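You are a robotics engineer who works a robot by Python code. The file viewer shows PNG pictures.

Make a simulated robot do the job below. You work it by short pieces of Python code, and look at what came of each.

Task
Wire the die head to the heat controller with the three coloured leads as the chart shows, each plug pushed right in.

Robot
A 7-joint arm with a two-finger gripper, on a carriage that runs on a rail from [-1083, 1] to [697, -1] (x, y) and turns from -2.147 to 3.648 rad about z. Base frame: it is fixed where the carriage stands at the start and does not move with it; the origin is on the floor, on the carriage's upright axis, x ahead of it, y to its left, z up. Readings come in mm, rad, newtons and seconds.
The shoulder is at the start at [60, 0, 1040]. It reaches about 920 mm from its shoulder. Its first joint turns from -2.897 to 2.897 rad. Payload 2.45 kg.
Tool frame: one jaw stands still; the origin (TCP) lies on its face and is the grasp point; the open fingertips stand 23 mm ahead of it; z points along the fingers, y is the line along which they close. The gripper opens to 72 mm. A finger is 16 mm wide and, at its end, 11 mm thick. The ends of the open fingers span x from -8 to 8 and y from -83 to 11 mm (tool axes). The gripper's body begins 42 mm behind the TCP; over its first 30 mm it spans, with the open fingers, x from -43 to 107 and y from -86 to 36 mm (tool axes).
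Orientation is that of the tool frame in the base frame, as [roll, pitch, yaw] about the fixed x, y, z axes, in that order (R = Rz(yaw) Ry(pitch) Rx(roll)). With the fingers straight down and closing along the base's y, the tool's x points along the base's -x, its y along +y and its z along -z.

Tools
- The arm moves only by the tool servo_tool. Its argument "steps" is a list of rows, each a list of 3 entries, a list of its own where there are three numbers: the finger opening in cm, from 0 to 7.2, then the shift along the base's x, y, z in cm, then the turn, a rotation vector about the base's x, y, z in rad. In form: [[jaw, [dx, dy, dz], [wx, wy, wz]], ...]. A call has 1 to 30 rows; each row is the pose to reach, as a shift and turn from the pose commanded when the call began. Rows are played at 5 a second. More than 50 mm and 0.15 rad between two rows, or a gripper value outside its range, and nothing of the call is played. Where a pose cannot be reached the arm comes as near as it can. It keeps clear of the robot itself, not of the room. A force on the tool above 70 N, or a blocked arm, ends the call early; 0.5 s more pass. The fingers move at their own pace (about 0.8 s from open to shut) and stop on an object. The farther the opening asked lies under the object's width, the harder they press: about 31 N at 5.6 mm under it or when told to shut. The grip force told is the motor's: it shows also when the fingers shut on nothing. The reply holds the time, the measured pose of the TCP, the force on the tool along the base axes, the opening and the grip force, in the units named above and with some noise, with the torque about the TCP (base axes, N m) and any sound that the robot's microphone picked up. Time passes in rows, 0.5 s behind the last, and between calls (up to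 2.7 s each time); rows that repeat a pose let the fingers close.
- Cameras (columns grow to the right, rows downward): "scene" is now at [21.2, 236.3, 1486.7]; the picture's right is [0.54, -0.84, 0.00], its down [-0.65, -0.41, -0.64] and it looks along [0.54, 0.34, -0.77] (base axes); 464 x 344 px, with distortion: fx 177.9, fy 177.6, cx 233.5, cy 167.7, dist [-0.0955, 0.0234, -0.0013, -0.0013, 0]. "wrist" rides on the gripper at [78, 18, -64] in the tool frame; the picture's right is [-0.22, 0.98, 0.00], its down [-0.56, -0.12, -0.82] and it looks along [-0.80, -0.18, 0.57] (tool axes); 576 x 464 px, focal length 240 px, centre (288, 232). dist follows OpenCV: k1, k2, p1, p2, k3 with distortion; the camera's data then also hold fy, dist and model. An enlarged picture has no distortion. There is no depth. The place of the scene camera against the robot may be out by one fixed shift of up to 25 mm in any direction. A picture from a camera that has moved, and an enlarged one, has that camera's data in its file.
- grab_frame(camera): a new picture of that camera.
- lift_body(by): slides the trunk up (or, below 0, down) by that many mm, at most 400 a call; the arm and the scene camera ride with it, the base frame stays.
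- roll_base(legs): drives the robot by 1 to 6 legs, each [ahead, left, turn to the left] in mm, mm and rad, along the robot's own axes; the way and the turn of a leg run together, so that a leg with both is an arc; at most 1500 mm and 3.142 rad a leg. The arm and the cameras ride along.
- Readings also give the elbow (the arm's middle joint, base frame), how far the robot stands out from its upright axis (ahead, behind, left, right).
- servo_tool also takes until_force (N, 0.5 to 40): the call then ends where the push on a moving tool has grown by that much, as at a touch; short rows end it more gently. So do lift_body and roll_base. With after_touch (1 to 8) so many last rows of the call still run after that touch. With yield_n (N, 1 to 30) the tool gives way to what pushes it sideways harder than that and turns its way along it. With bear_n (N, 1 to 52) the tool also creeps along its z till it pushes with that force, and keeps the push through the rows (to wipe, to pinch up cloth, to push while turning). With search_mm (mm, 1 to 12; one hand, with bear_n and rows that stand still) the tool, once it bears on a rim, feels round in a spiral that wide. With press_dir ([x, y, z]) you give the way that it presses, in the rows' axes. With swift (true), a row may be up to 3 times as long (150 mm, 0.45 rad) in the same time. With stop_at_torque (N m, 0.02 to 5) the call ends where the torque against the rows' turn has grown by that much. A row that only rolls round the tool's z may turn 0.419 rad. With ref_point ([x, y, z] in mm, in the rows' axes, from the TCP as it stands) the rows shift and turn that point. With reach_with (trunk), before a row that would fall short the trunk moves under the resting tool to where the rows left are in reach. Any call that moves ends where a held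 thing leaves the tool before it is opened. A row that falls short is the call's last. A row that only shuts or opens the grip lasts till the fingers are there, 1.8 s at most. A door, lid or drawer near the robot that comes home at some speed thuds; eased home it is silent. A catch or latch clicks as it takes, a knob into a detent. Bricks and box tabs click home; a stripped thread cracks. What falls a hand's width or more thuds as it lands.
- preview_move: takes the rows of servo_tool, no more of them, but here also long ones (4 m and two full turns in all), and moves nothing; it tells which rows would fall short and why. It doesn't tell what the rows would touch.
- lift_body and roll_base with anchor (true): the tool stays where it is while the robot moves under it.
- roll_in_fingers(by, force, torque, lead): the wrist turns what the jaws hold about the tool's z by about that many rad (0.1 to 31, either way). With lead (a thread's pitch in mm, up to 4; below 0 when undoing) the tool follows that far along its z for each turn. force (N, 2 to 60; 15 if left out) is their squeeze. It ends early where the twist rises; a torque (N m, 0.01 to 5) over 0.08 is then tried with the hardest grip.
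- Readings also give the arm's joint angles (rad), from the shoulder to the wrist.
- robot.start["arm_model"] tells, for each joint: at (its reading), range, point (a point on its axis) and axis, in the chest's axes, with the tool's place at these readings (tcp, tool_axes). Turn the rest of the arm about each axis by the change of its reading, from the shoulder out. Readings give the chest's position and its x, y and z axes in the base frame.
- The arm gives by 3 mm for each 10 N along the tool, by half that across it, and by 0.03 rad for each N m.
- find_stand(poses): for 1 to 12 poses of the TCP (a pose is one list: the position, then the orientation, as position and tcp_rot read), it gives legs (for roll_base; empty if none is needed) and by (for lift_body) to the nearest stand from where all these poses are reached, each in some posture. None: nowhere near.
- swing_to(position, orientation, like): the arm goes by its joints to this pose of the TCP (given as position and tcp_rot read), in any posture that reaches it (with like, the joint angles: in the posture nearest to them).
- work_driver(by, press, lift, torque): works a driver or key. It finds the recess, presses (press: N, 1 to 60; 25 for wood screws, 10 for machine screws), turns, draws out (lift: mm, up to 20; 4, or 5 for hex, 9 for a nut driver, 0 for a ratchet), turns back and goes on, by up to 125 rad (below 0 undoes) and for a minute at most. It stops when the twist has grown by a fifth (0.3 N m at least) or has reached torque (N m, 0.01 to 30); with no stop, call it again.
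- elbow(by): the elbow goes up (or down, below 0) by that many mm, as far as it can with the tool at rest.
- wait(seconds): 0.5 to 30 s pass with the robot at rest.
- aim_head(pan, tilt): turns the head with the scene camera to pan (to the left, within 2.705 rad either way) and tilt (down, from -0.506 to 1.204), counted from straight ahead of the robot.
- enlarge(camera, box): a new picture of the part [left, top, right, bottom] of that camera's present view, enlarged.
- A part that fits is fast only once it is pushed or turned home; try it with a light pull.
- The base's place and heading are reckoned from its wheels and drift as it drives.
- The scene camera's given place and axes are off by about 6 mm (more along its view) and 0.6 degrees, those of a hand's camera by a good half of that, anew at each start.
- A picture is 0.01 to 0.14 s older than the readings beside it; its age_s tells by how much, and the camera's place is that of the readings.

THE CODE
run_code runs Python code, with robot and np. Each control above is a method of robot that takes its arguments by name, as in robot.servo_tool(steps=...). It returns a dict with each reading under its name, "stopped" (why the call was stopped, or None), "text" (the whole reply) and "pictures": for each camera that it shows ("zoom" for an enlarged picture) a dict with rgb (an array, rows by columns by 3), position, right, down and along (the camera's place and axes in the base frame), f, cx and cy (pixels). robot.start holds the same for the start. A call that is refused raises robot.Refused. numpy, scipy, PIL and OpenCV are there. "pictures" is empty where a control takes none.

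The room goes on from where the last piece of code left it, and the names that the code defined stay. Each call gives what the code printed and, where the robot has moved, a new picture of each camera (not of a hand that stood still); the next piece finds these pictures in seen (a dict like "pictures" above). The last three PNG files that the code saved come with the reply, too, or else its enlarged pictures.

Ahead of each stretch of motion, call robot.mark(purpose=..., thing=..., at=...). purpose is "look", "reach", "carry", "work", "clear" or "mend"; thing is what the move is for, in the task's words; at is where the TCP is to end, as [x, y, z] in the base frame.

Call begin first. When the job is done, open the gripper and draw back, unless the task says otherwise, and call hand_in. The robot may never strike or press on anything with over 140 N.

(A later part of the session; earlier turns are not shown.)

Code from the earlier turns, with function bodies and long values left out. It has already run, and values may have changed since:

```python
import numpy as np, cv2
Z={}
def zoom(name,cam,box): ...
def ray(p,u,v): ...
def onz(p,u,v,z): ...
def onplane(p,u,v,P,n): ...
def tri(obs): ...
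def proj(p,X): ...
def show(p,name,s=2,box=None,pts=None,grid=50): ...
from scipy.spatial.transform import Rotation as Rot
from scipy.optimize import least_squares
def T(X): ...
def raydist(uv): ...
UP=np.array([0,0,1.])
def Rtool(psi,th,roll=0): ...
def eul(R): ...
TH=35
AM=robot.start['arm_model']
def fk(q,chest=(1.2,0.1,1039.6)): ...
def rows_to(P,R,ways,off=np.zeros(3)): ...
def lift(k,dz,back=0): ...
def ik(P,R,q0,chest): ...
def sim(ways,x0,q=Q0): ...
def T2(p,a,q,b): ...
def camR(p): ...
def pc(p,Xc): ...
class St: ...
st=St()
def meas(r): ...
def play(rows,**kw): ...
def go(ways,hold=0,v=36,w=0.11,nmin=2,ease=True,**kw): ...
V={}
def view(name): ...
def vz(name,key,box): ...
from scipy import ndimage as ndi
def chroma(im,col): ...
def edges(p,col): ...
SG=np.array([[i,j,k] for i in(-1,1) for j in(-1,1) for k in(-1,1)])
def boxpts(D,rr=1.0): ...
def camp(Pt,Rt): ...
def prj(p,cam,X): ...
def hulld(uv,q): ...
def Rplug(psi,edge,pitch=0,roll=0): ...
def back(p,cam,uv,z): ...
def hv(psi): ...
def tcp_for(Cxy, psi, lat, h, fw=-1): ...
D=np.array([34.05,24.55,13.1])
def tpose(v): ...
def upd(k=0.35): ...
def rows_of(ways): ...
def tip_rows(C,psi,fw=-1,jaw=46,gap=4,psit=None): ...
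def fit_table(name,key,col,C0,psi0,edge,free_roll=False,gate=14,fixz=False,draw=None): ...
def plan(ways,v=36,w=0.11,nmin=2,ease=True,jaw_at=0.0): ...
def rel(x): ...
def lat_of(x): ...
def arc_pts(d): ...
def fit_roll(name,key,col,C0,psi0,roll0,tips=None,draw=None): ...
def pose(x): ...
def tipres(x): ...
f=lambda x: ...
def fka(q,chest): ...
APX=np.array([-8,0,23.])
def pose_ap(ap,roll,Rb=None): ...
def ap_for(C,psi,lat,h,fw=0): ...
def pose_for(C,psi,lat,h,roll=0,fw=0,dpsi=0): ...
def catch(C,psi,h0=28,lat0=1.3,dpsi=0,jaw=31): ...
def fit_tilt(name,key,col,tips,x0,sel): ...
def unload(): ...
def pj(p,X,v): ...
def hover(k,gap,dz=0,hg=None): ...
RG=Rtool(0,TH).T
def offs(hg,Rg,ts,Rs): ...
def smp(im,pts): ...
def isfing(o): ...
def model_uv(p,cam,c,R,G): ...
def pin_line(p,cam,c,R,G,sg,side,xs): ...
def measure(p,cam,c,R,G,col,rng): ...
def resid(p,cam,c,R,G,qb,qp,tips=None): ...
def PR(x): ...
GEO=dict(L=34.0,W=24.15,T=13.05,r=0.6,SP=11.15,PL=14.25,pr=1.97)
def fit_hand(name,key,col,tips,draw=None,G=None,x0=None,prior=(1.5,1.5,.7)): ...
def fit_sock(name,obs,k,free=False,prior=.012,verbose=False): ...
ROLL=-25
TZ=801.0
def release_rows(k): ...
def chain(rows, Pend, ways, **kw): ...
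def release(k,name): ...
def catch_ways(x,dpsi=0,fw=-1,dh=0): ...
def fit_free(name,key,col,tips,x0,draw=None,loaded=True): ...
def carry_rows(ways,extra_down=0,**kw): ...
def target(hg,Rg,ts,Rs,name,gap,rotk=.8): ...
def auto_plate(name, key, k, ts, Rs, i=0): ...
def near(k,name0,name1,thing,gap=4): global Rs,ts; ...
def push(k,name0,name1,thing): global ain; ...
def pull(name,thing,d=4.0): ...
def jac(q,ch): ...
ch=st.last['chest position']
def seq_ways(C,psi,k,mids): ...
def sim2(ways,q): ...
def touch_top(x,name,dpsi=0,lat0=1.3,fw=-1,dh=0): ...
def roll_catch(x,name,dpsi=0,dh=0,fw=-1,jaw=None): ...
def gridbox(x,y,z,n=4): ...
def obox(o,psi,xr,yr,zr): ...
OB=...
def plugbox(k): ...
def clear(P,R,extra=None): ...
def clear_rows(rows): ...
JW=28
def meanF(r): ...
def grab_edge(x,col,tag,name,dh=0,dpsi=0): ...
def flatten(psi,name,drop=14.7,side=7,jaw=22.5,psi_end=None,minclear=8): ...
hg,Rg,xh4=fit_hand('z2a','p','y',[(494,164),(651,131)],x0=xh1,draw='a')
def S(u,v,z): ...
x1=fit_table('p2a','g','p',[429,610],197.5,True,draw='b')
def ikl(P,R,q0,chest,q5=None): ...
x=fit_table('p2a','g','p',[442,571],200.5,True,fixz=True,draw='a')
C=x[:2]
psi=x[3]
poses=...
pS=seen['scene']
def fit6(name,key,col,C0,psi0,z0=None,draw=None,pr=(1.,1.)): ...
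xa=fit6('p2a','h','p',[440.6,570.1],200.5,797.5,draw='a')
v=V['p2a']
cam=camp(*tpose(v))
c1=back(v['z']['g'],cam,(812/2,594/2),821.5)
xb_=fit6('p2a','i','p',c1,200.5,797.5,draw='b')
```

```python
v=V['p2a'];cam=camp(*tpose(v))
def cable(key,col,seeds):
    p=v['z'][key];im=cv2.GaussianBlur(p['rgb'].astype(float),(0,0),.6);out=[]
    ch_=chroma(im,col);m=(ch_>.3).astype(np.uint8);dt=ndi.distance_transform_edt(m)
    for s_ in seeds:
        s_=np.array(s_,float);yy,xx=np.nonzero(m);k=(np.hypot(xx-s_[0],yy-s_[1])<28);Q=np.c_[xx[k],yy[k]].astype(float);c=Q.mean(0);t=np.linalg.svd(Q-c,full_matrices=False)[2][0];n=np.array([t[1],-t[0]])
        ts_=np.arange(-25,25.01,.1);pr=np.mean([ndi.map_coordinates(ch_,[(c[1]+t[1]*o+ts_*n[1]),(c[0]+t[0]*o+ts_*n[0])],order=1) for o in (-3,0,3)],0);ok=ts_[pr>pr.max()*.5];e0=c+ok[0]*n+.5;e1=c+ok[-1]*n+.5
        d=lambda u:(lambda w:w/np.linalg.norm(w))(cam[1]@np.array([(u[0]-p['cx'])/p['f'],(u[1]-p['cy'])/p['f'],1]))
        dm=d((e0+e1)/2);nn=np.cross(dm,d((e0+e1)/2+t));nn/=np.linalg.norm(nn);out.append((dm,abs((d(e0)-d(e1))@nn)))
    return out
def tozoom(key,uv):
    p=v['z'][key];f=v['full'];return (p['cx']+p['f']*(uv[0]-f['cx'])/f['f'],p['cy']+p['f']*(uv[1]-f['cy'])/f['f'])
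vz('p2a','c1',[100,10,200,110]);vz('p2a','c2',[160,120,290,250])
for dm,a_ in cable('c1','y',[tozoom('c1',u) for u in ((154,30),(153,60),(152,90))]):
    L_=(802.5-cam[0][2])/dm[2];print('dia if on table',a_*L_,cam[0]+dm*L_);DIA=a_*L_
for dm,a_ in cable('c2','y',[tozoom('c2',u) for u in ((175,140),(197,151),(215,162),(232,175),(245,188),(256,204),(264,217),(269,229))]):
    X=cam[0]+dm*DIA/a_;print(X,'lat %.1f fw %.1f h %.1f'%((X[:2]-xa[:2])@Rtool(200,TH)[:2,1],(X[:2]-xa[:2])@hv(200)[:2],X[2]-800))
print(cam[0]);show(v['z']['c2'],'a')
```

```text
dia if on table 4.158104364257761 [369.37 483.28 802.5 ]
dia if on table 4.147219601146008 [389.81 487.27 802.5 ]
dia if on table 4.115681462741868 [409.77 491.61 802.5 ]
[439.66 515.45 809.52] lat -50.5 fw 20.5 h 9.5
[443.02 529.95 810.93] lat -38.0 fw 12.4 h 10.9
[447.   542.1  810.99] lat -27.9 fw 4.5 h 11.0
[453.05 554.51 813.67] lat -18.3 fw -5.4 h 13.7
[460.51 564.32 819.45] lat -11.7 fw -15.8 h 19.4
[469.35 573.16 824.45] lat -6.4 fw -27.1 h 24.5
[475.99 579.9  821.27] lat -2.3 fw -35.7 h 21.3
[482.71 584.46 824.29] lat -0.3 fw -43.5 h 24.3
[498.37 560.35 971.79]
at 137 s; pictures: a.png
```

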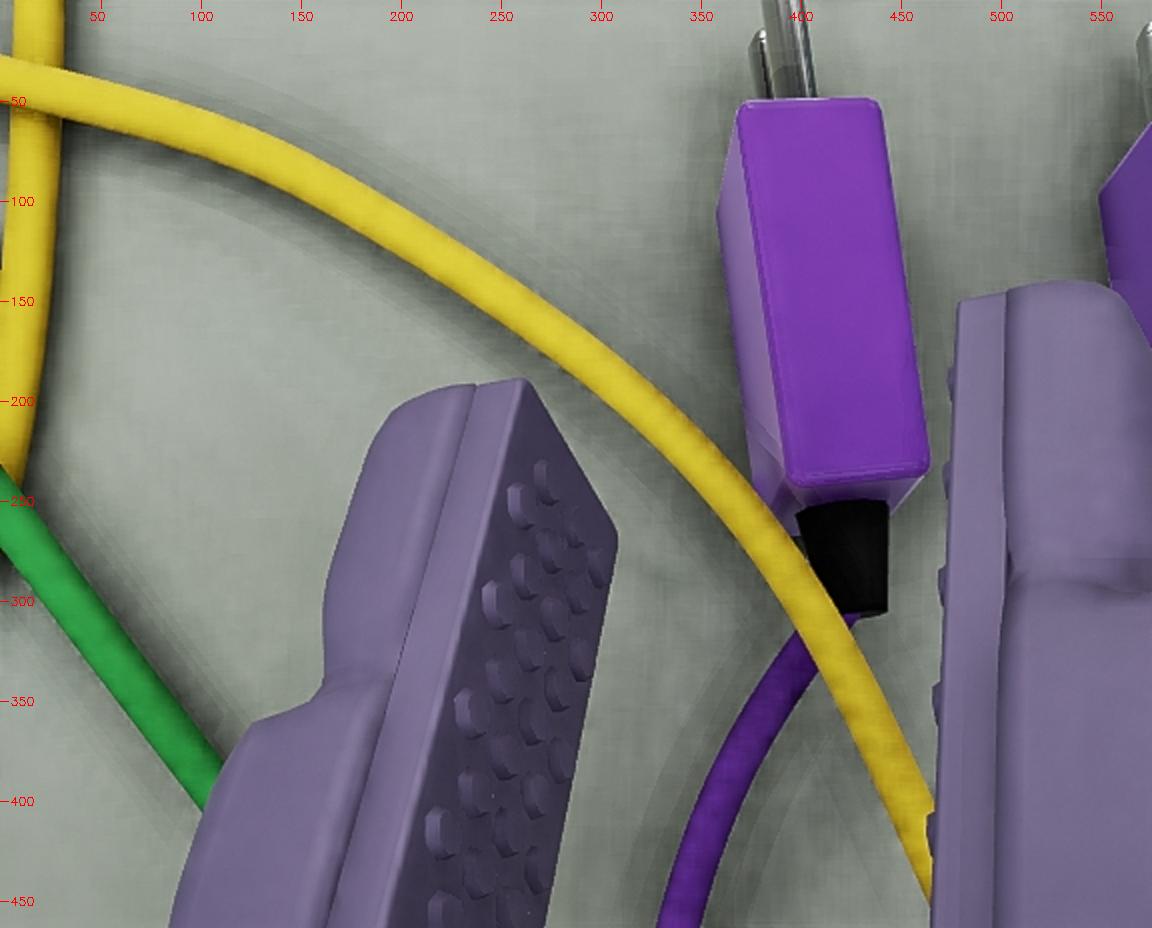

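```python
x=np.array([xa[0],xa[1],800.,200.,0]);C=x[:2];psi=x[3];dh=-.5;FW=4
ways=[(*pose_for(C,psi,1.3,h+dh,ROLL,f),JW) for h,f in [(48,-17),(42,-7),(35.5,1),(30,5),(26.6,5),(24.7,FW),(23.4,FW),(23.4,FW),(23.4,FW)]]
rows=rows_of(ways);print(robot.preview_move(steps=rows)['text'],min(clear_rows(rows)))
robot.mark(purpose='reach',thing='purple lead plug',at=list(map(float,ways[-1][0])))
r=play(rows);view('p2c');vz('p2c','g',[215,90,345,235]);xb=fit6('p2c','g','p',C,psi,800.,draw='a');rel(np.r_[xb[:2],xb[2]-12.05,xb[3]])
```

```text
every row is in reach (52.6, 'wrist', 'plug_ad')
stop None | P [454.4 567.5 842.9] dP [0.66 0.73 1.1 ] dR [-0.0028, -0.0029, -0.001] F [-0.2, -1.2, 1.0] T [0.02, 0.02, 0.02] w 27.4 0.1 q [-0.611, 1.887, 1.827, 1.232, 2.768, -1.831, -1.328] el [640.5, 250.0, 913.4]
['mean force: [0.06, -0.46, 0.94]', "joints allow a turn about the tool's z of: [4.363, -1.92]"]
fit6 [441.72 570.32 811.76 199.95   0.83   0.14] table 799.71 82 23 med 0.45
apex [437.49 569.73 823.9 ] lat 0.89 fw 4.18 h 24.19
at 139 s; pictures: scene, wrist, a.png
```

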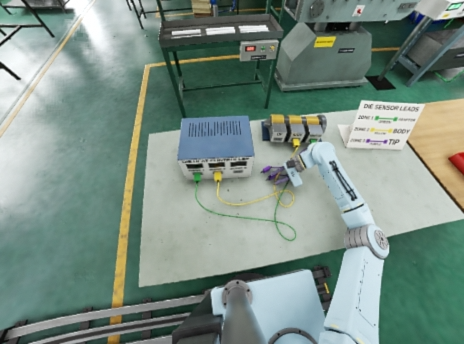

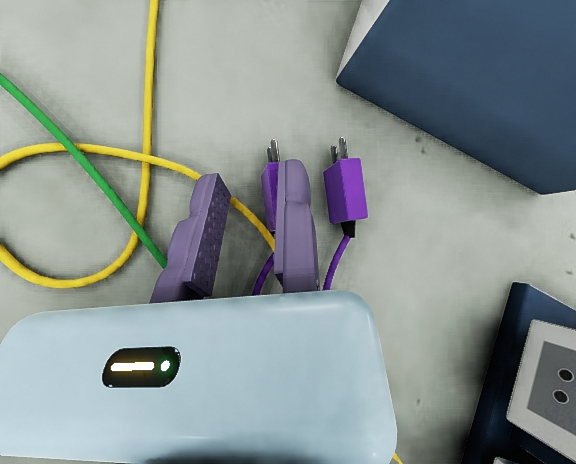

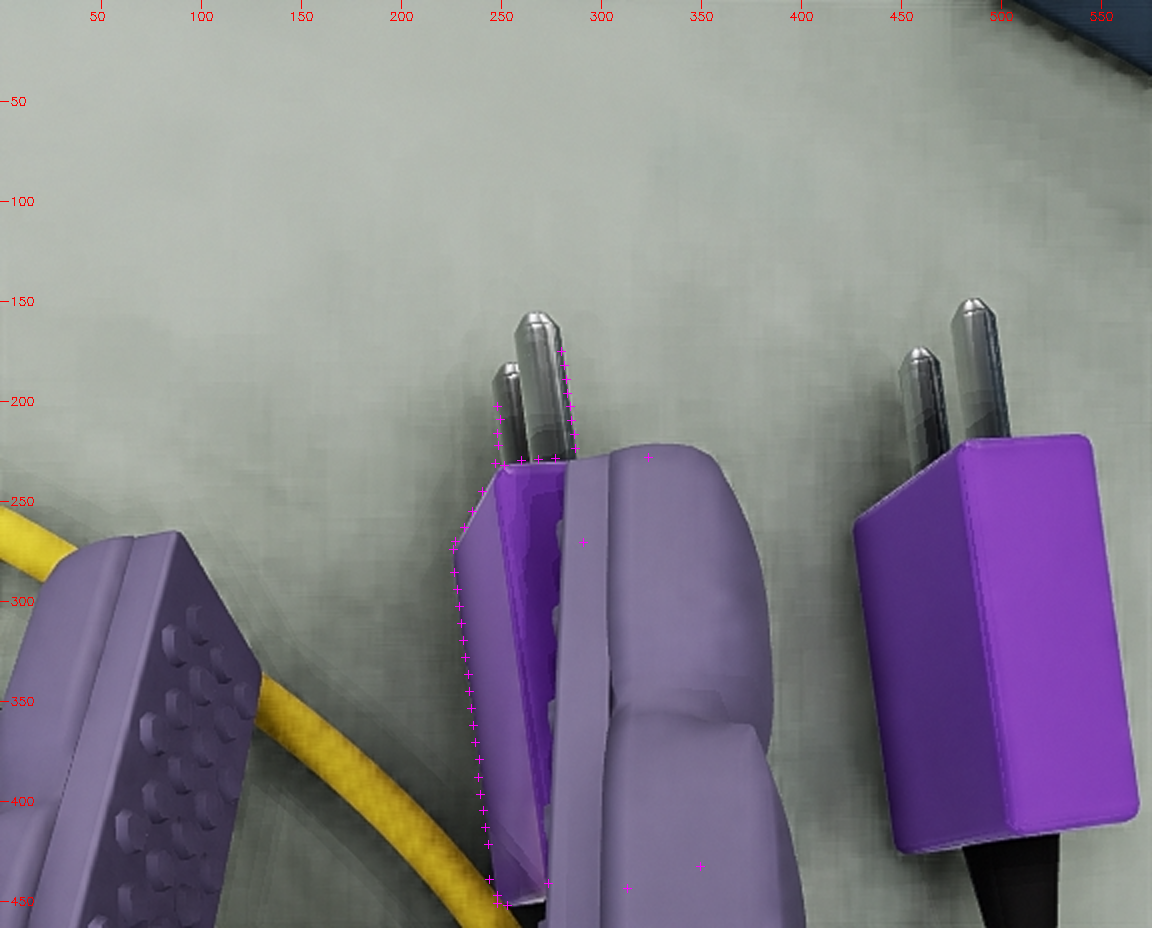

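```python
C1=xb_[:2]
poses=[('now',st.P,st.R),('caught',*pose_for(C,psi,17,14.7,ROLL,4)),('flat2',*pose_for(C,psi,17,0,0,4,-22)),('p1 touch',*pose_for(C1,psi,1.3,23,ROLL,-1)),('p1 caught',*pose_for(C1,psi,17,14.7,ROLL,-1))]
for cx,chz in ((284,1029.2),(284,1105),(200,1105),(400,1029),(400,1105),(500,1105)):
  for q5 in (2.6,):
    q=np.array(st.last['joint angles'])
    for nm,P_,R_ in poses:
        q,e=ikl(P_,R_,q,(cx,.2,chz),q5);pts=fk(q,(cx,.2,chz))[2];print(cx,chz,nm,np.round(q,2),round(e,4),'el',np.round(pts[3]))
pts=fk(st.last['joint angles'],(284.2,.2,1029.2))[2];ax=np.cross(pts[3]-pts[1],pts[5]-pts[3]);print(ax/np.linalg.norm(ax),pts)
zoom('se','scene',[320,190,410,290]);show(Z['se'],'b',pts=[proj(Z['se'],pts[3]+ax/np.linalg.norm(ax)*s_) for s_ in (-80,-60,-40,-20,0,20,40,60,80)])
```

```text
284 1029.2 now [-0.77  2.14  2.38  1.25  2.61 -2.3  -0.92] 0.012 el [582. 266. 832.]
284 1029.2 caught [-0.79  2.11  2.33  1.17  2.6  -2.25 -1.  ] 0.0 el [580. 276. 844.]
284 1029.2 flat2 [-0.63  1.92  1.84  1.25  2.6  -1.73 -0.78] 0.0 el [633. 256. 898.]
284 1029.2 p1 touch [-0.85  2.04  2.33  1.04  2.6  -2.23 -1.07] 0.0 el [570. 298. 867.]
284 1029.2 p1 caught [-0.87  2.01  2.27  0.95  2.6  -2.17 -1.17] 0.0 el [565. 309. 881.]
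284 1105 now [-0.66  2.08  1.99  1.15  2.6  -1.97 -1.32] 0.0 el [607. 250. 919.]
284 1105 caught [-0.71  2.07  1.99  1.07  2.6  -1.96 -1.37] 0.0 el [596. 265. 925.]
284 1105 flat2 [-0.64  1.96  1.7   1.15  2.6  -1.62 -0.99] 0.0 el [625. 255. 955.]
284 1105 p1 touch [-0.81  2.04  2.07  0.93  2.6  -2.01 -1.38] 0.0 el [576. 290. 937.]
284 1105 p1 caught [-0.87  2.02  2.08  0.82  2.6  -2.02 -1.44] 0.0 el [560. 307. 945.]
200 1105 now [-0.8   2.15  2.53  0.88  2.61 -2.58 -1.07] 0.0129 el [493. 271. 909.]
200 1105 caught [-0.81  2.09  2.39  0.77  2.6  -2.44 -1.25] 0.0 el [495. 283. 929.]
200 1105 flat2 [-0.67  2.01  1.97  0.89  2.6  -1.99 -0.95] 0.0 el [531. 259. 944.]
200 1105 p1 touch [-0.89  1.99  2.37  0.56  2.6  -2.4  -1.37] 0.0 el [480. 313. 965.]
200 1105 p1 caught [-1.01  1.88  2.33  0.21  2.6  -2.38 -1.58] 0.0028 el [ 445.  350. 1007.]
400 1029 now [-0.69  1.9   1.76  1.44  2.6  -1.51 -1.29] 0.0 el [734. 276. 906.]
400 1029 caught [-0.74  1.9   1.77  1.37  2.6  -1.53 -1.31] 0.0 el [721. 287. 903.]
400 1029 flat2 [-0.7   1.77  1.55  1.43  2.6  -1.24 -0.89] 0.0 el [738. 286. 947.]
400 1029 p1 touch [-0.82  1.91  1.85  1.25  2.6  -1.61 -1.29] 0.0 el [698. 307. 904.]
400 1029 p1 caught [-0.86  1.91  1.87  1.17  2.6  -1.63 -1.32] 0.0 el [683. 318. 903.]
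400 1105 now [-0.7   1.94  1.62  1.36  2.6  -1.42 -1.48] 0.0 el [726. 273. 961.]
400 1105 caught [-0.75  1.95  1.65  1.28  2.6  -1.45 -1.5 ] 0.0 el [711. 284. 956.]
400 1105 flat2 [-0.73  1.85  1.45  1.34  2.6  -1.18 -1.05] 0.0 el [726. 287. 990.]
400 1105 p1 touch [-0.82  1.96  1.73  1.16  2.6  -1.53 -1.48] 0.0 el [689. 303. 956.]
400 1105 p1 caught [-0.88  1.97  1.77  1.07  2.6  -1.57 -1.5 ] 0.0 el [671. 315. 953.]
500 1105 now [-0.83  1.84  1.46  1.44  2.6  -1.08 -1.55] 0.0 el [795. 314. 992.]
500 1105 caught [-0.87  1.87  1.49  1.36  2.6  -1.13 -1.55] 0.0 el [779. 322. 983.]
500 1105 flat2 [-0.88  1.77  1.33  1.41  2.6  -0.9  -1.07] 0.0 el [ 784.  329. 1016.]
500 1105 p1 touch [-0.94  1.89  1.57  1.24  2.6  -1.22 -1.53] 0.0 el [758. 334. 979.]
500 1105 p1 caught [-0.99  1.91  1.61  1.15  2.6  -1.27 -1.54] 0.0 el [739. 342. 972.]
[ 0.39 -0.04  0.92] [[ 344.2     0.2   860.8 ]
 [ 344.2     0.2  1029.2 ]
 [ 438.94   66.57  991.29]
 [ 641.35  253.56  912.07]
 [ 654.55  363.25  910.67]
 [ 609.63  577.37  937.98]
 [ 550.09  573.67  901.36]]
at 139 s; pictures: b.png
```

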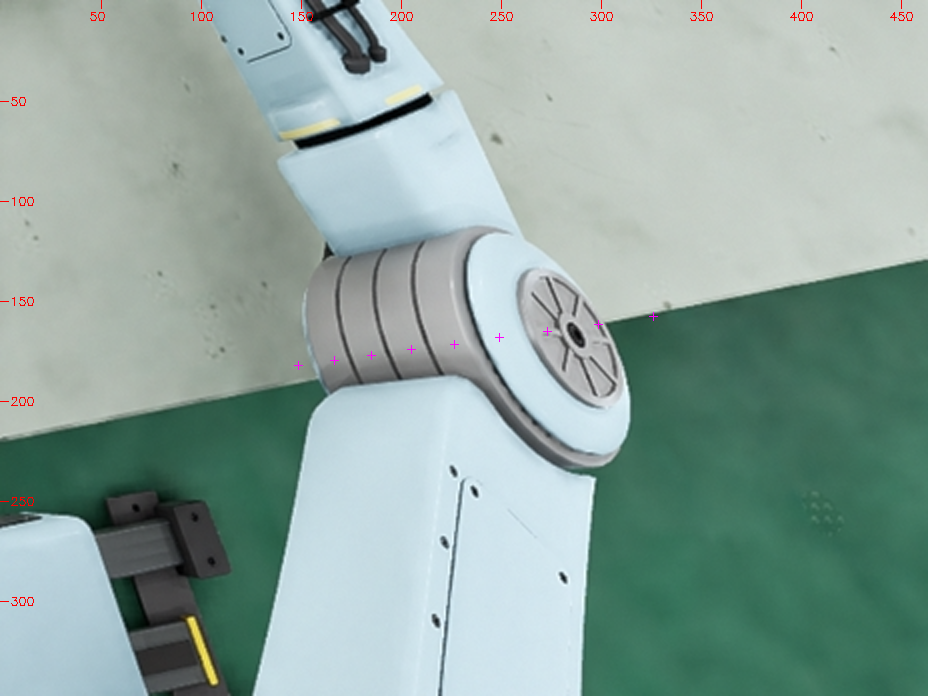

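```python
robot.mark(purpose='reach',thing='purple lead plug (trunk raised to keep the elbow off the table)',at=list(map(float,st.P+UP*8)))
r=robot.lift_body(by=8);print(r['text'][:120])
r=robot.lift_body(by=67,anchor=True);print(r['text']);st.last=r;st.log.append(r)
print(meas(r)[0]-st.P,Rot.from_matrix(meas(r)[1]@st.R.T).as_rotvec())
```

```text
clock: 139.6
position: [454.9, 567.5, 850.9]
tcp_rot: [2.467, -0.837, -2.255]
wrist_force: [0.1, 0.0, -0.1]
torque: [-0.
clock: 141.2
position: [454.7, 567.1, 851.2]
tcp_rot: [2.465, -0.837, -2.255]
wrist_force: [-0.5, -0.5, 0.1]
torque: [0.04, 0.0, 0.01]
width: 27.4
grasp_force: 0.1
joint angles: [-0.628, 1.983, 1.812, 1.157, 2.691, -1.827, -1.428]
elbow: [627.8, 250.7, 950.5]
trunk travel left (down, up): [-587.0, 3.0]
robot x, y, heading: [287.8, -1.2, -0.005]
stands out: [623.0, 1577.0, 642.0, 219.0]
chest position: [282.8, -0.3, 1103.3]
chest axes: [[1.0, 0.0, 0.0], [0.0, 1.0, 0.0], [0.0, 0.0, 1.0]]
head pan, tilt: [1.4, 1.049]
[0.96 0.33 9.4 ] [-0. -0. -0.]
at 141 s; pictures: scene, wrist
```

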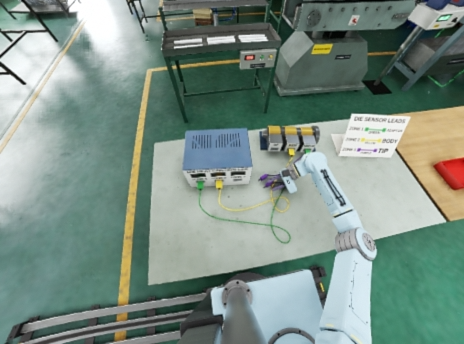

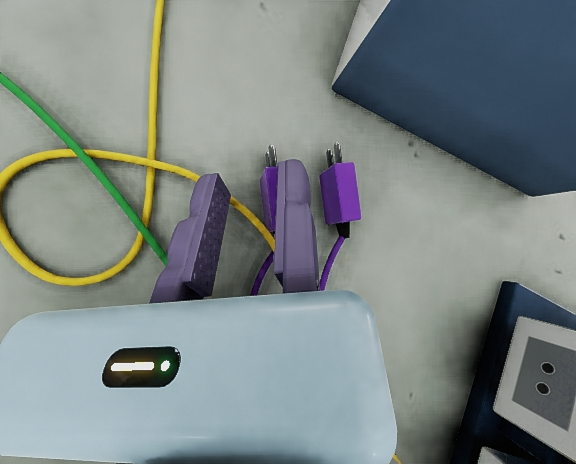

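```python
st.P=st.P+UP*8;upd(.5);view('p2d');vz('p2d','g',[215,90,345,235]);xb=fit6('p2d','g','p',C,psi,800.)
C=xb[:2];dh=-.6
ways=[(*pose_for(C,psi,1.3,h+dh,ROLL,f),JW) for h,f in [(29,4.5),(26.3,4.3),(24.7,FW),(23.4,FW),(23.4,FW),(23.4,FW)]]
robot.mark(purpose='reach',thing='purple lead plug',at=list(map(float,ways[-1][0])))
r=play(rows_of(ways));view('p2e');vz('p2e','g',[215,90,345,235]);xb=fit6('p2e','g','p',C,psi,800.,draw='a');rel(np.r_[xb[:2],xb[2]-12.05,xb[3]])
```

```text
fit6 [441.95 570.8  812.35 199.98   0.93   0.55] table 800.3 88 24 med 0.38
stop None | P [455.  568.8 842.8] dP [1.01 1.11 1.1 ] dR [-0.0012, -0.0025, -0.0015] F [-0.1, 0.5, 2.9] T [0.01, 0.06, 0.02] w 27.4 0.0 q [-0.635, 1.99, 1.808, 1.14, 2.686, -1.827, -1.445] el [626.0, 252.6, 947.6]
['mean force: [0.06, 0.58, 1.65]', "joints allow a turn about the tool's z of: [4.538, -1.571]"]
fit6 [441.48 570.44 811.03 199.97   0.74   0.18] table 798.98 89 23 med 0.30
apex [437.74 570.66 823.8 ] lat 1.48 fw 3.44 h 24.82
at 143 s; pictures: scene, wrist, a.png
```

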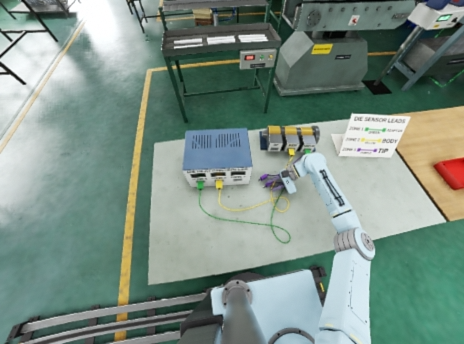

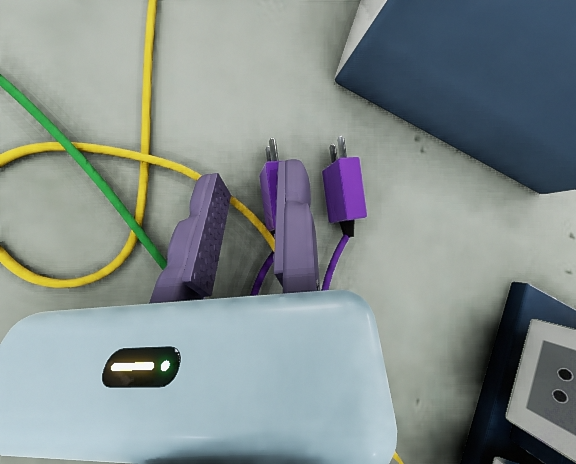

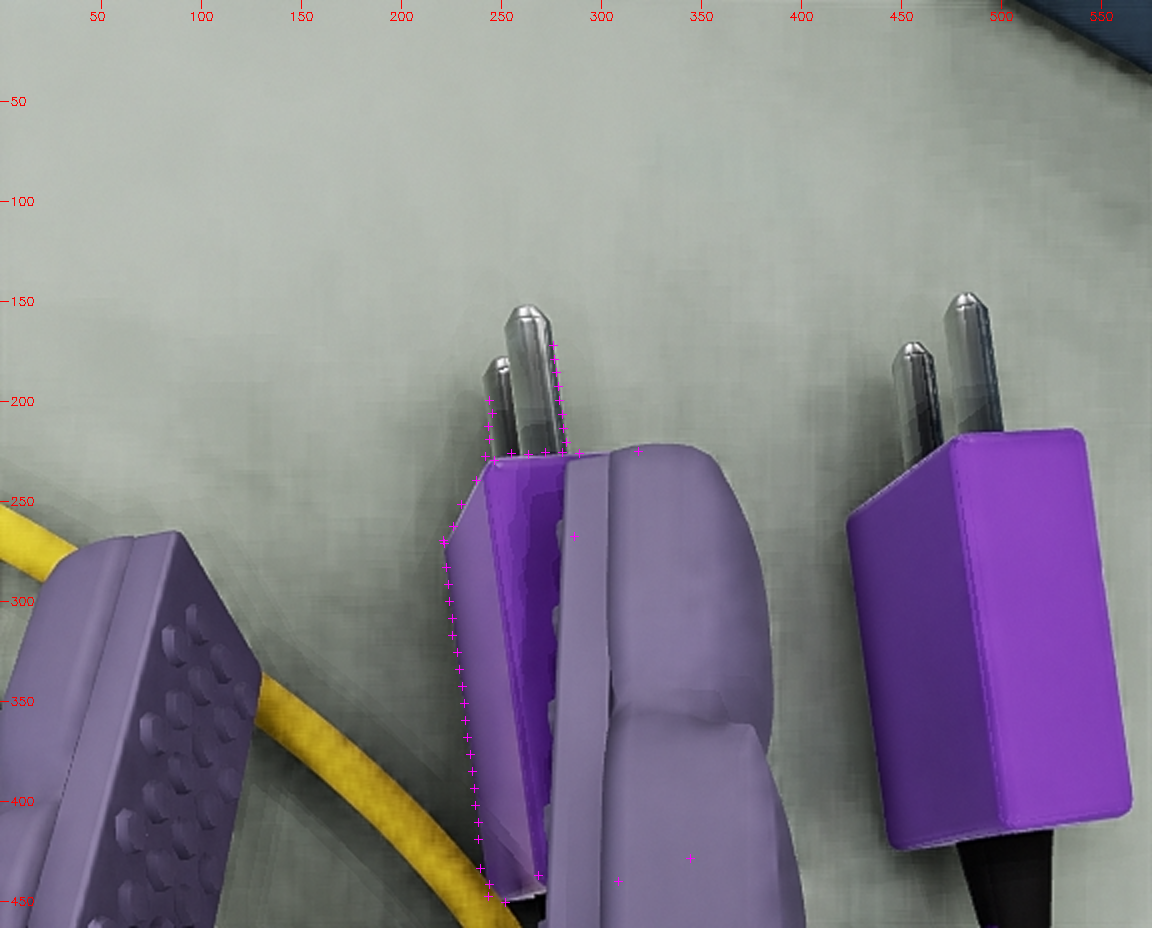

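```python
xr=np.r_[xb[:2],800,xb[3],0]
r=roll_catch(xr,'purple lead plug',dh=-1.0,fw=4.2,jaw=28);view('p2f');show(vz('p2f','g',[200,100,330,245]),'a')
```

```text
stop None | P [450.4 582.  834. ] dP [2.34 0.23 1.4 ] dR [-0.0017, 0.0065, -0.0005] F [0.0, -0.7, 4.4] T [-0.13, 0.05, 0.01] w 25.6 18.0 q [-0.686, 1.988, 1.817, 1.058, 2.698, -1.834, -1.482] el [609.1, 268.3, 950.4]
["joints allow a turn about the tool's z of: [4.538, -1.571]"]
at 145 s; pictures: scene, wrist, a.png
```

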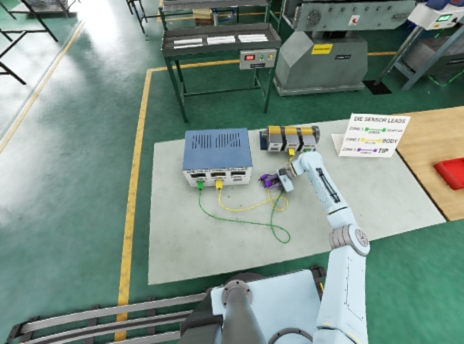

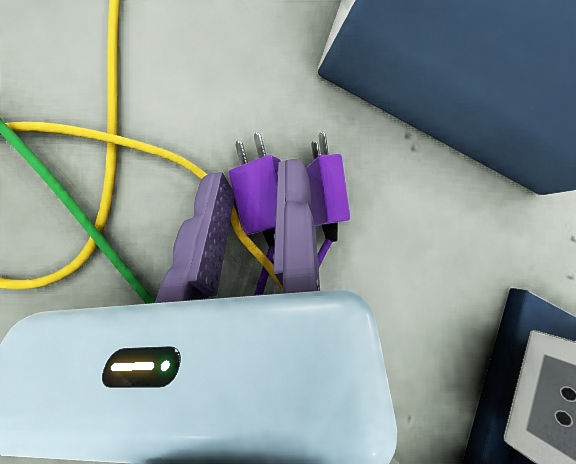

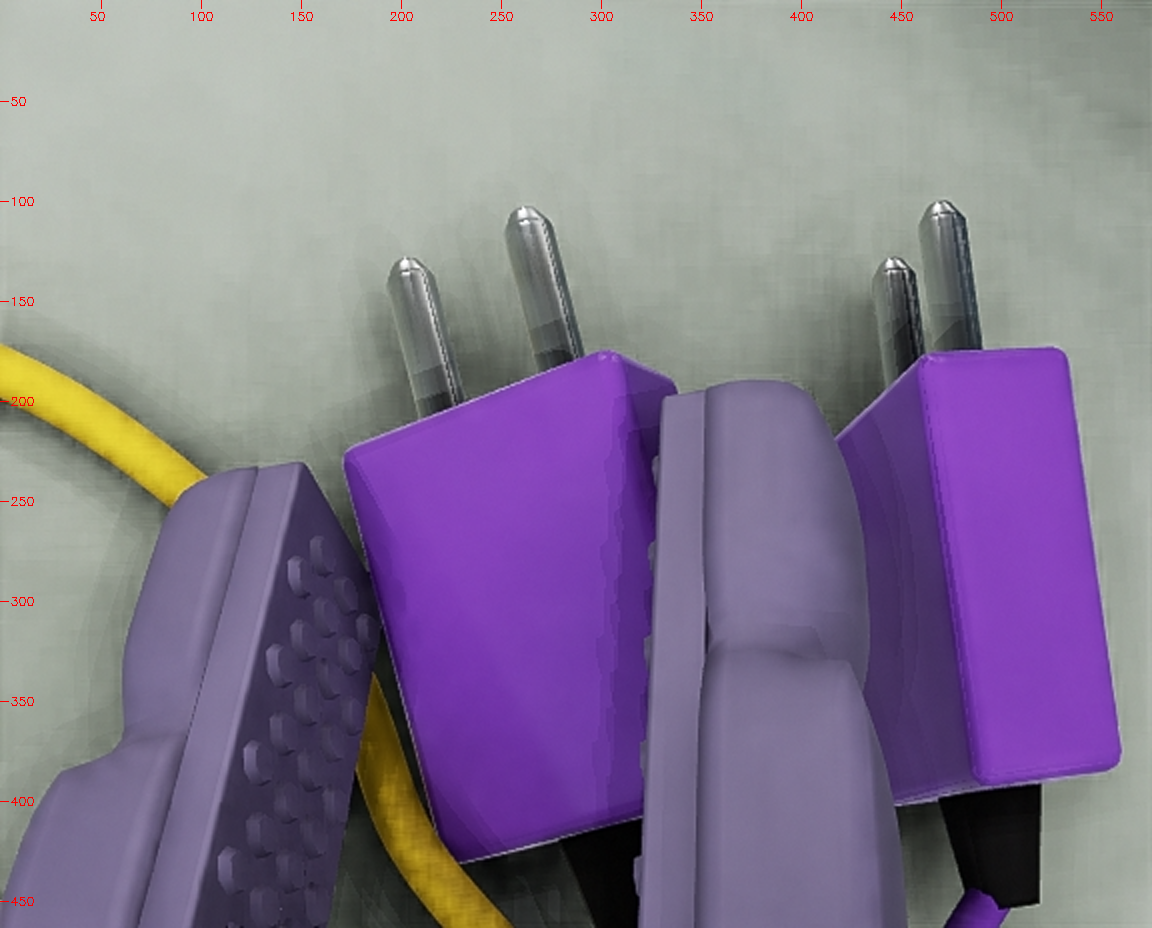

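```python
v=V['p2f'];cam=camp(*tpose(v));p=v['z']['g'];Pm,Rm=meas(st.last)
apm=Pm+Rm@np.array([-8,-25.6,23]);apo=Pm+Rm@np.array([-8,-36.6,23]);apf=Pm+Rm@APX;print('apex moving',apm,apo,'fixed',apf)
camm=camp(Pm,Rm)
for uv,z in (((0,372),806),((100,430),804),((190,492),803),((368,700),803),((385,790),805),((420,865),808),((480,925),812)):
    X=back(p,camm,np.array(uv)/2,z);print(uv,X,'lat %.1f fw %.1f'%((X-apm)@Rtool(psi,TH)[:,1],(X-apm)@hv(psi)))
G=GEO;Rf=lambda x:Rplug(x[3],False,x[4],x[5])
tips=[(407,520),(525,418)]
def tipr(x):
    X=np.array([[G['L']/2+G['PL'],G['SP']/2,0],[G['L']/2+G['PL'],-G['SP']/2,0]])@Rf(x).T+x[:3];return (prj(p,camm,X)-(np.array(tips)+.5)/2).ravel()
cor=[((1,1,1),(343,452)),((1,-1,1),(607,347)),((1,-1,-1),(682,388)),((-1,1,1),(446,868))]
def cr(x): return np.concatenate([prj(p,camm,Rf(x)@(np.array(s_)*[16.9,11.95,6.4])+x[:3])[0]-np.array(u)/2 for s_,u in cor])
s=least_squares(lambda x:np.r_[tipr(x),cr(x)],[440,578,813,203,0,-40]);xx=s.x;print(xx,np.round(s.fun,1))
for rng in (6,3.5):
    qb,qp=measure(p,camm,xx[:3],Rf(xx),G,'p',rng);s=least_squares(lambda x:np.r_[resid(p,camm,x[:3],Rf(x),G,qb,qp,tips),cr(x)*.5],xx,loss='soft_l1',f_scale=.6);xx=s.x
print(xx,'lowest',(boxpts(D)@Rf(xx).T+xx[:3])[:,2].min(),'in tool',Rm.T@(xx[:3]-Pm),np.degrees(Rot.from_matrix(RG.T@Rm.T@Rf(xx)).as_rotvec()))
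show(vz('p2f','k',[195,160,285,250]),'b')
```

```text
apex moving [441.89 563.13 805.37] [445.26 553.75 800.72] fixed [434.04 584.95 816.21]
(0, 372) [432.76 529.54 806.  ] lat -28.4 fw 20.1
(100, 430) [434.51 537.22 804.  ] lat -21.8 fw 15.8
(190, 492) [437.19 544.84 803.  ] lat -15.6 fw 10.7
(368, 700) [450.27 562.56 803.  ] lat -3.4 fw -7.7
(385, 790) [457.49 565.62 805.  ] lat -3.0 fw -15.5
(420, 865) [463.04 569.64 808.  ] lat -1.1 fw -22.1
(480, 925) [466.81 575.05 812.  ] lat 2.7 fw -27.5
[446.67 574.99 837.56 208.65  48.01 -29.97] [  3.3 -28.8  -0.9 -22.7  -5.4  46.3  -3.7 -10.6   6.1  34.3   1.1 -17.1]
[449.57 574.32 848.38 211.51  56.5  -29.57] lowest 828.295409536835 in tool [15.06 -0.21 -6.28] [-9.81 45.53 35.48]
at 145 s; pictures: b.png
```

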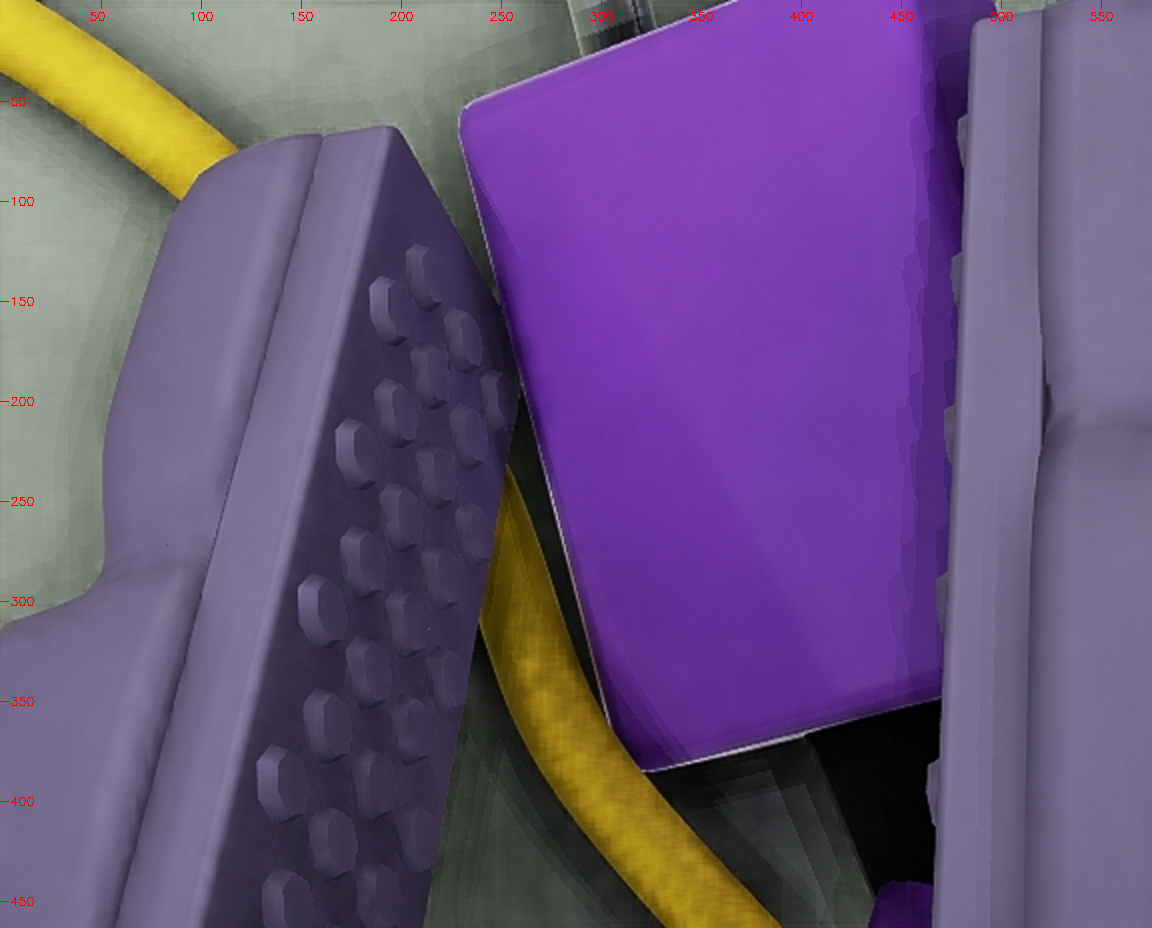

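```python
tips=[(407,262),(525,211)]
s=least_squares(lambda x:np.r_[tipr(x),cr(x)],[440,578,813,203,0,-40]);xx=s.x;print(xx,np.round(s.fun,1))
for rng in (6,3.5):
    qb,qp=measure(p,camm,xx[:3],Rf(xx),G,'p',rng);s=least_squares(lambda x:np.r_[resid(p,camm,x[:3],Rf(x),G,qb,qp,tips),cr(x)*.5],xx,loss='soft_l1',f_scale=.6);xx=s.x
print(xx,'lowest',(boxpts(D)@Rf(xx).T+xx[:3])[:,2].min(),'in tool',Rm.T@(xx[:3]-Pm),np.degrees(Rot.from_matrix(RG.T@Rm.T@Rf(xx)).as_rotvec()))
for nm,X in (('fixed',apf),('moving',apm)): print(nm,Rf(xx).T@(X-xx[:3]))
for n_,t_ in (('y1d',None),('y2d',None),('g1e',None),('g1d',None)):
    print(n_,V[n_]['w'],list(V[n_]['z'].keys()))
show(V['y1d']['z']['g'],'b')
```

```text
[442.1  575.77 813.98 206.86  -0.29 -36.81] [ 1.2  0.9  1.4  0.8 -0.6 -0.3  0.8  0.9 -2.5 -3.6 -0.4  1.2]
[442.07 575.44 814.18 206.89   0.09 -36.38] lowest 802.0045935763592 in tool [ -7.91 -11.43  17.66] [-11.31  -3.15   6.22]
fixed [  2.86 -10.96  -5.55]
moving [ 5.75 13.99 -0.62]
y1d 26.5 ['g']
y2d 26.5 ['g']
g1e 26.3 ['g']
g1d 23.1 ['g']
at 145 s; pictures: b.png
```

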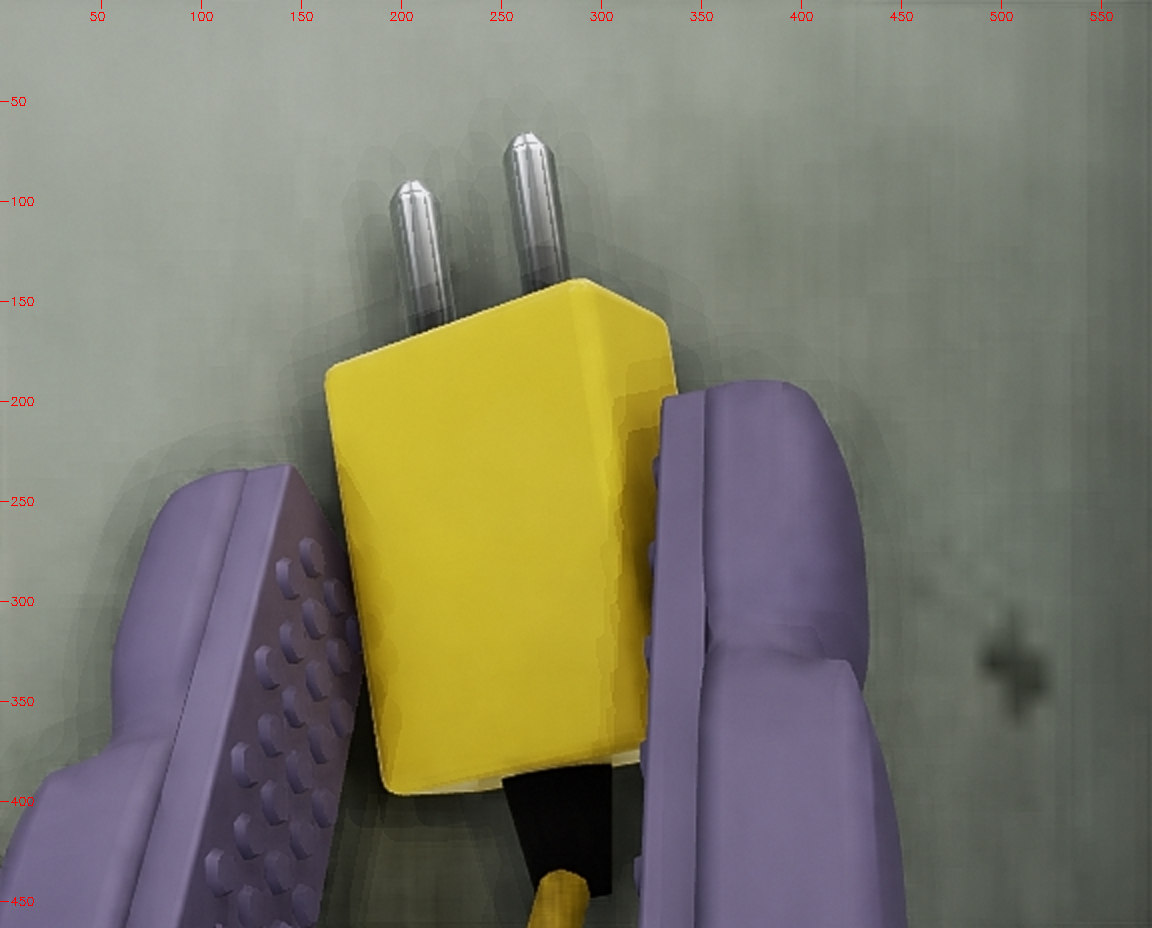

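```python
ap0=st.P+st.R@APX;Rb=st.R.copy();Re=Rtool(180,TH);rv=Rot.from_matrix(Re@Rb.T).as_rotvec();lat_=Rtool(psi,TH)[:,1];ways=[]
for s_,dr,fw_ in ((.03,-3,0.3),(.12,-2.6,2.5),(.27,-.5,6),(.45,2.6,8.5),(.63,6.3,10),(.8,10.2,10.5),(.92,13,10.5),(1,14.5,10.5),(1,14.5,10.5)):
    R_=Rot.from_rotvec(rv*s_).as_matrix()@Rb;ways.append((ap0+hv(psi)*fw_-lat_*2*s_-UP*dr-R_@APX,R_,22.5))
    print(np.round(ways[-1][0]+R_@np.array([-8,-25,23]),1),np.round(ways[-1][0]+R_@np.array([-8,-35,23]),1),np.round(ways[-1][0]+R_@APX,1))
rows=rows_of(ways);c_=min(clear_rows(rows));t_=robot.preview_move(steps=rows)['text'];print(c_,t_)
if c_[0]>10 and 'every row' in t_:
    robot.mark(purpose='work',thing='purple lead plug, pressed flat so its pins match the socket',at=list(map(float,ways[-1][0])))
    r=play(rows);view('p2g');show(vz('p2g','g',[200,100,330,245]),'a')
```

```text
[439.1 563.1 807.4] [442.1 554.5 803.3] [431.5 584.6 817.7]
[436.5 561.6 807.9] [439.3 552.7 804.2] [429.5 583.7 817.3]
[432.2 559.2 807.4] [434.6 550.  804.2] [426.4 582.2 815.2]
[428.7 557.1 806.2] [430.5 547.6 803.8] [424.1 581.  812.1]
[425.9 555.7 804.4] [427.2 545.9 802.8] [422.8 580.1 808.4]
[424.2 554.8 802.3] [424.9 544.9 801.5] [422.5 579.7 804.5]
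[423.3 554.5 800.8] [423.5 544.5 800.5] [422.6 579.4 801.7]
[422.6 554.3 800.2] [422.6 544.3 800.2] [422.6 579.3 800.2]
[422.6 554.3 800.2] [422.6 544.3 800.2] [422.6 579.3 800.2]
(41.8, 'wrist', 'plug_ad') every row is in reach
stop None | P [438.4 580.4 823.3] dP [1.52 1.12 3.35] dR [-0.0015, 0.0011, 0.0015] F [3.3, 2.4, 9.8] T [-0.08, 0.05, 0.05] w 23.7 10.8 q [-0.642, 1.939, 1.669, 1.161, 2.634, -1.614, -1.007] el [622.4, 258.8, 961.3]
["joints allow a turn about the tool's z of: [4.189, -2.094]"]
at 147 s; pictures: scene, wrist, a.png
```

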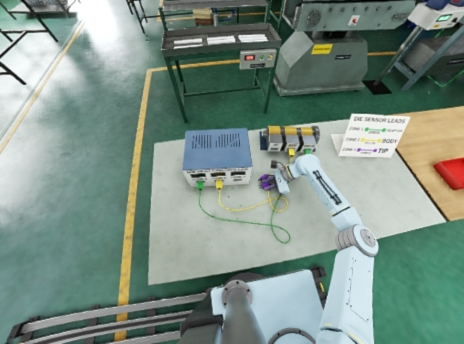

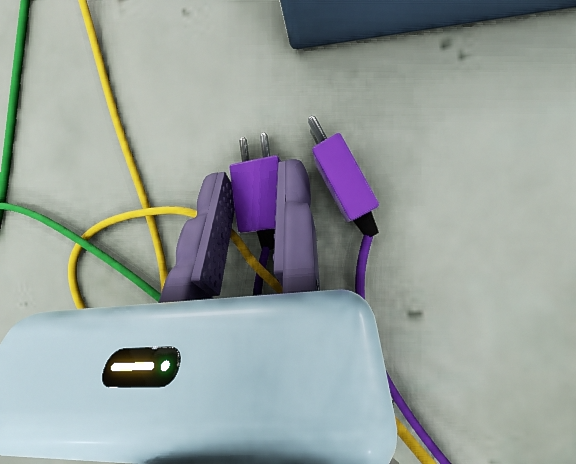

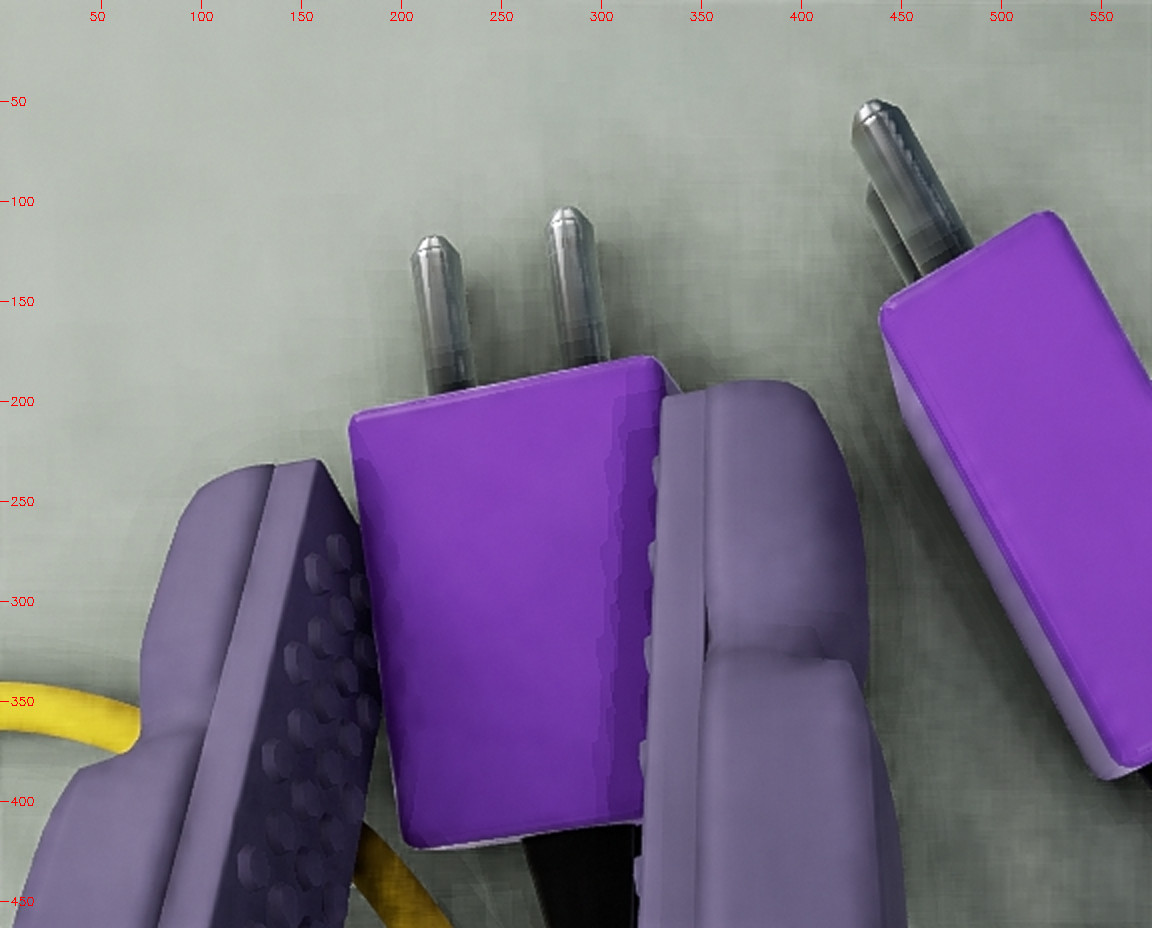

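```python
vz('p2g','p',[205,105,300,230]);show(V['p2g']['z']['p'],'b')
pg=V['p2g']['z']['g'];pp=V['p2g']['z']['p']
cv=lambda uv:(2*(pp['cx']+pp['f']*(uv[0]/2-pg['cx'])/pg['f']),2*(pp['cy']+pp['f']*(uv[1]/2-pg['cy'])/pg['f']))
tp=[cv((433,240)),cv((567,211))];print(tp)
hg,Rg,xh5=fit_hand('p2g','p','p',tp,x0=xh4-np.array([2.3,0,3.3,0,0,0]),draw='a')
Ph,Rh=hover('z3',28,dz=1,hg=hg)
rows=carry_rows([(st.P+UP*26,st.R,10,14),(np.array([418,556,866.]),Rtool(165,TH),10),(np.array([368,520,874.]),Rtool(122,TH),10),(Ph,Rh,10,20)],v=36,w=.125)
print(len(rows),Ph,robot.preview_move(steps=rows)['text'],min(clear_rows(rows)))
def pinclear(rows):
    o=[]
    for r_ in rows:
        P_=st.P+np.array(r_[1])*10;R_=Rot.from_rotvec(r_[2]).as_matrix()@st.R;X=P_+R_@(hg+Rg@np.array([31.3,0,0]));o_,ps,b=OB['ctl'];L_=(X-o_)@Rplug(ps,False);o.append(round(float(np.linalg.norm(np.maximum(np.maximum(b[:,0]-L_,L_-b[:,1]),0)))))
    return o
print(pinclear(rows))
```

```text
[(502.96497983608685, 241.2257057369585), (658.4063743983348, 207.5854039287109)]
hand [ -6.64 -11.8   16.9   -1.31   0.27   0.19] 76 56 med 0.46 tip [ 11.16 -11.9   42.59] tipres [ 0.43  0.11  0.05 -0.06]
20 [308.34 526.19 872.23] every row is in reach (34.4, 'fingers', 'plug_z2')
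[47, 47, 47, 47, 45, 42, 40, 41, 42, 44, 46, 46, 43, 41, 38, 36, 34, 32, 30, 28]
at 147 s; pictures: scene, wrist, b.png, a.png
```

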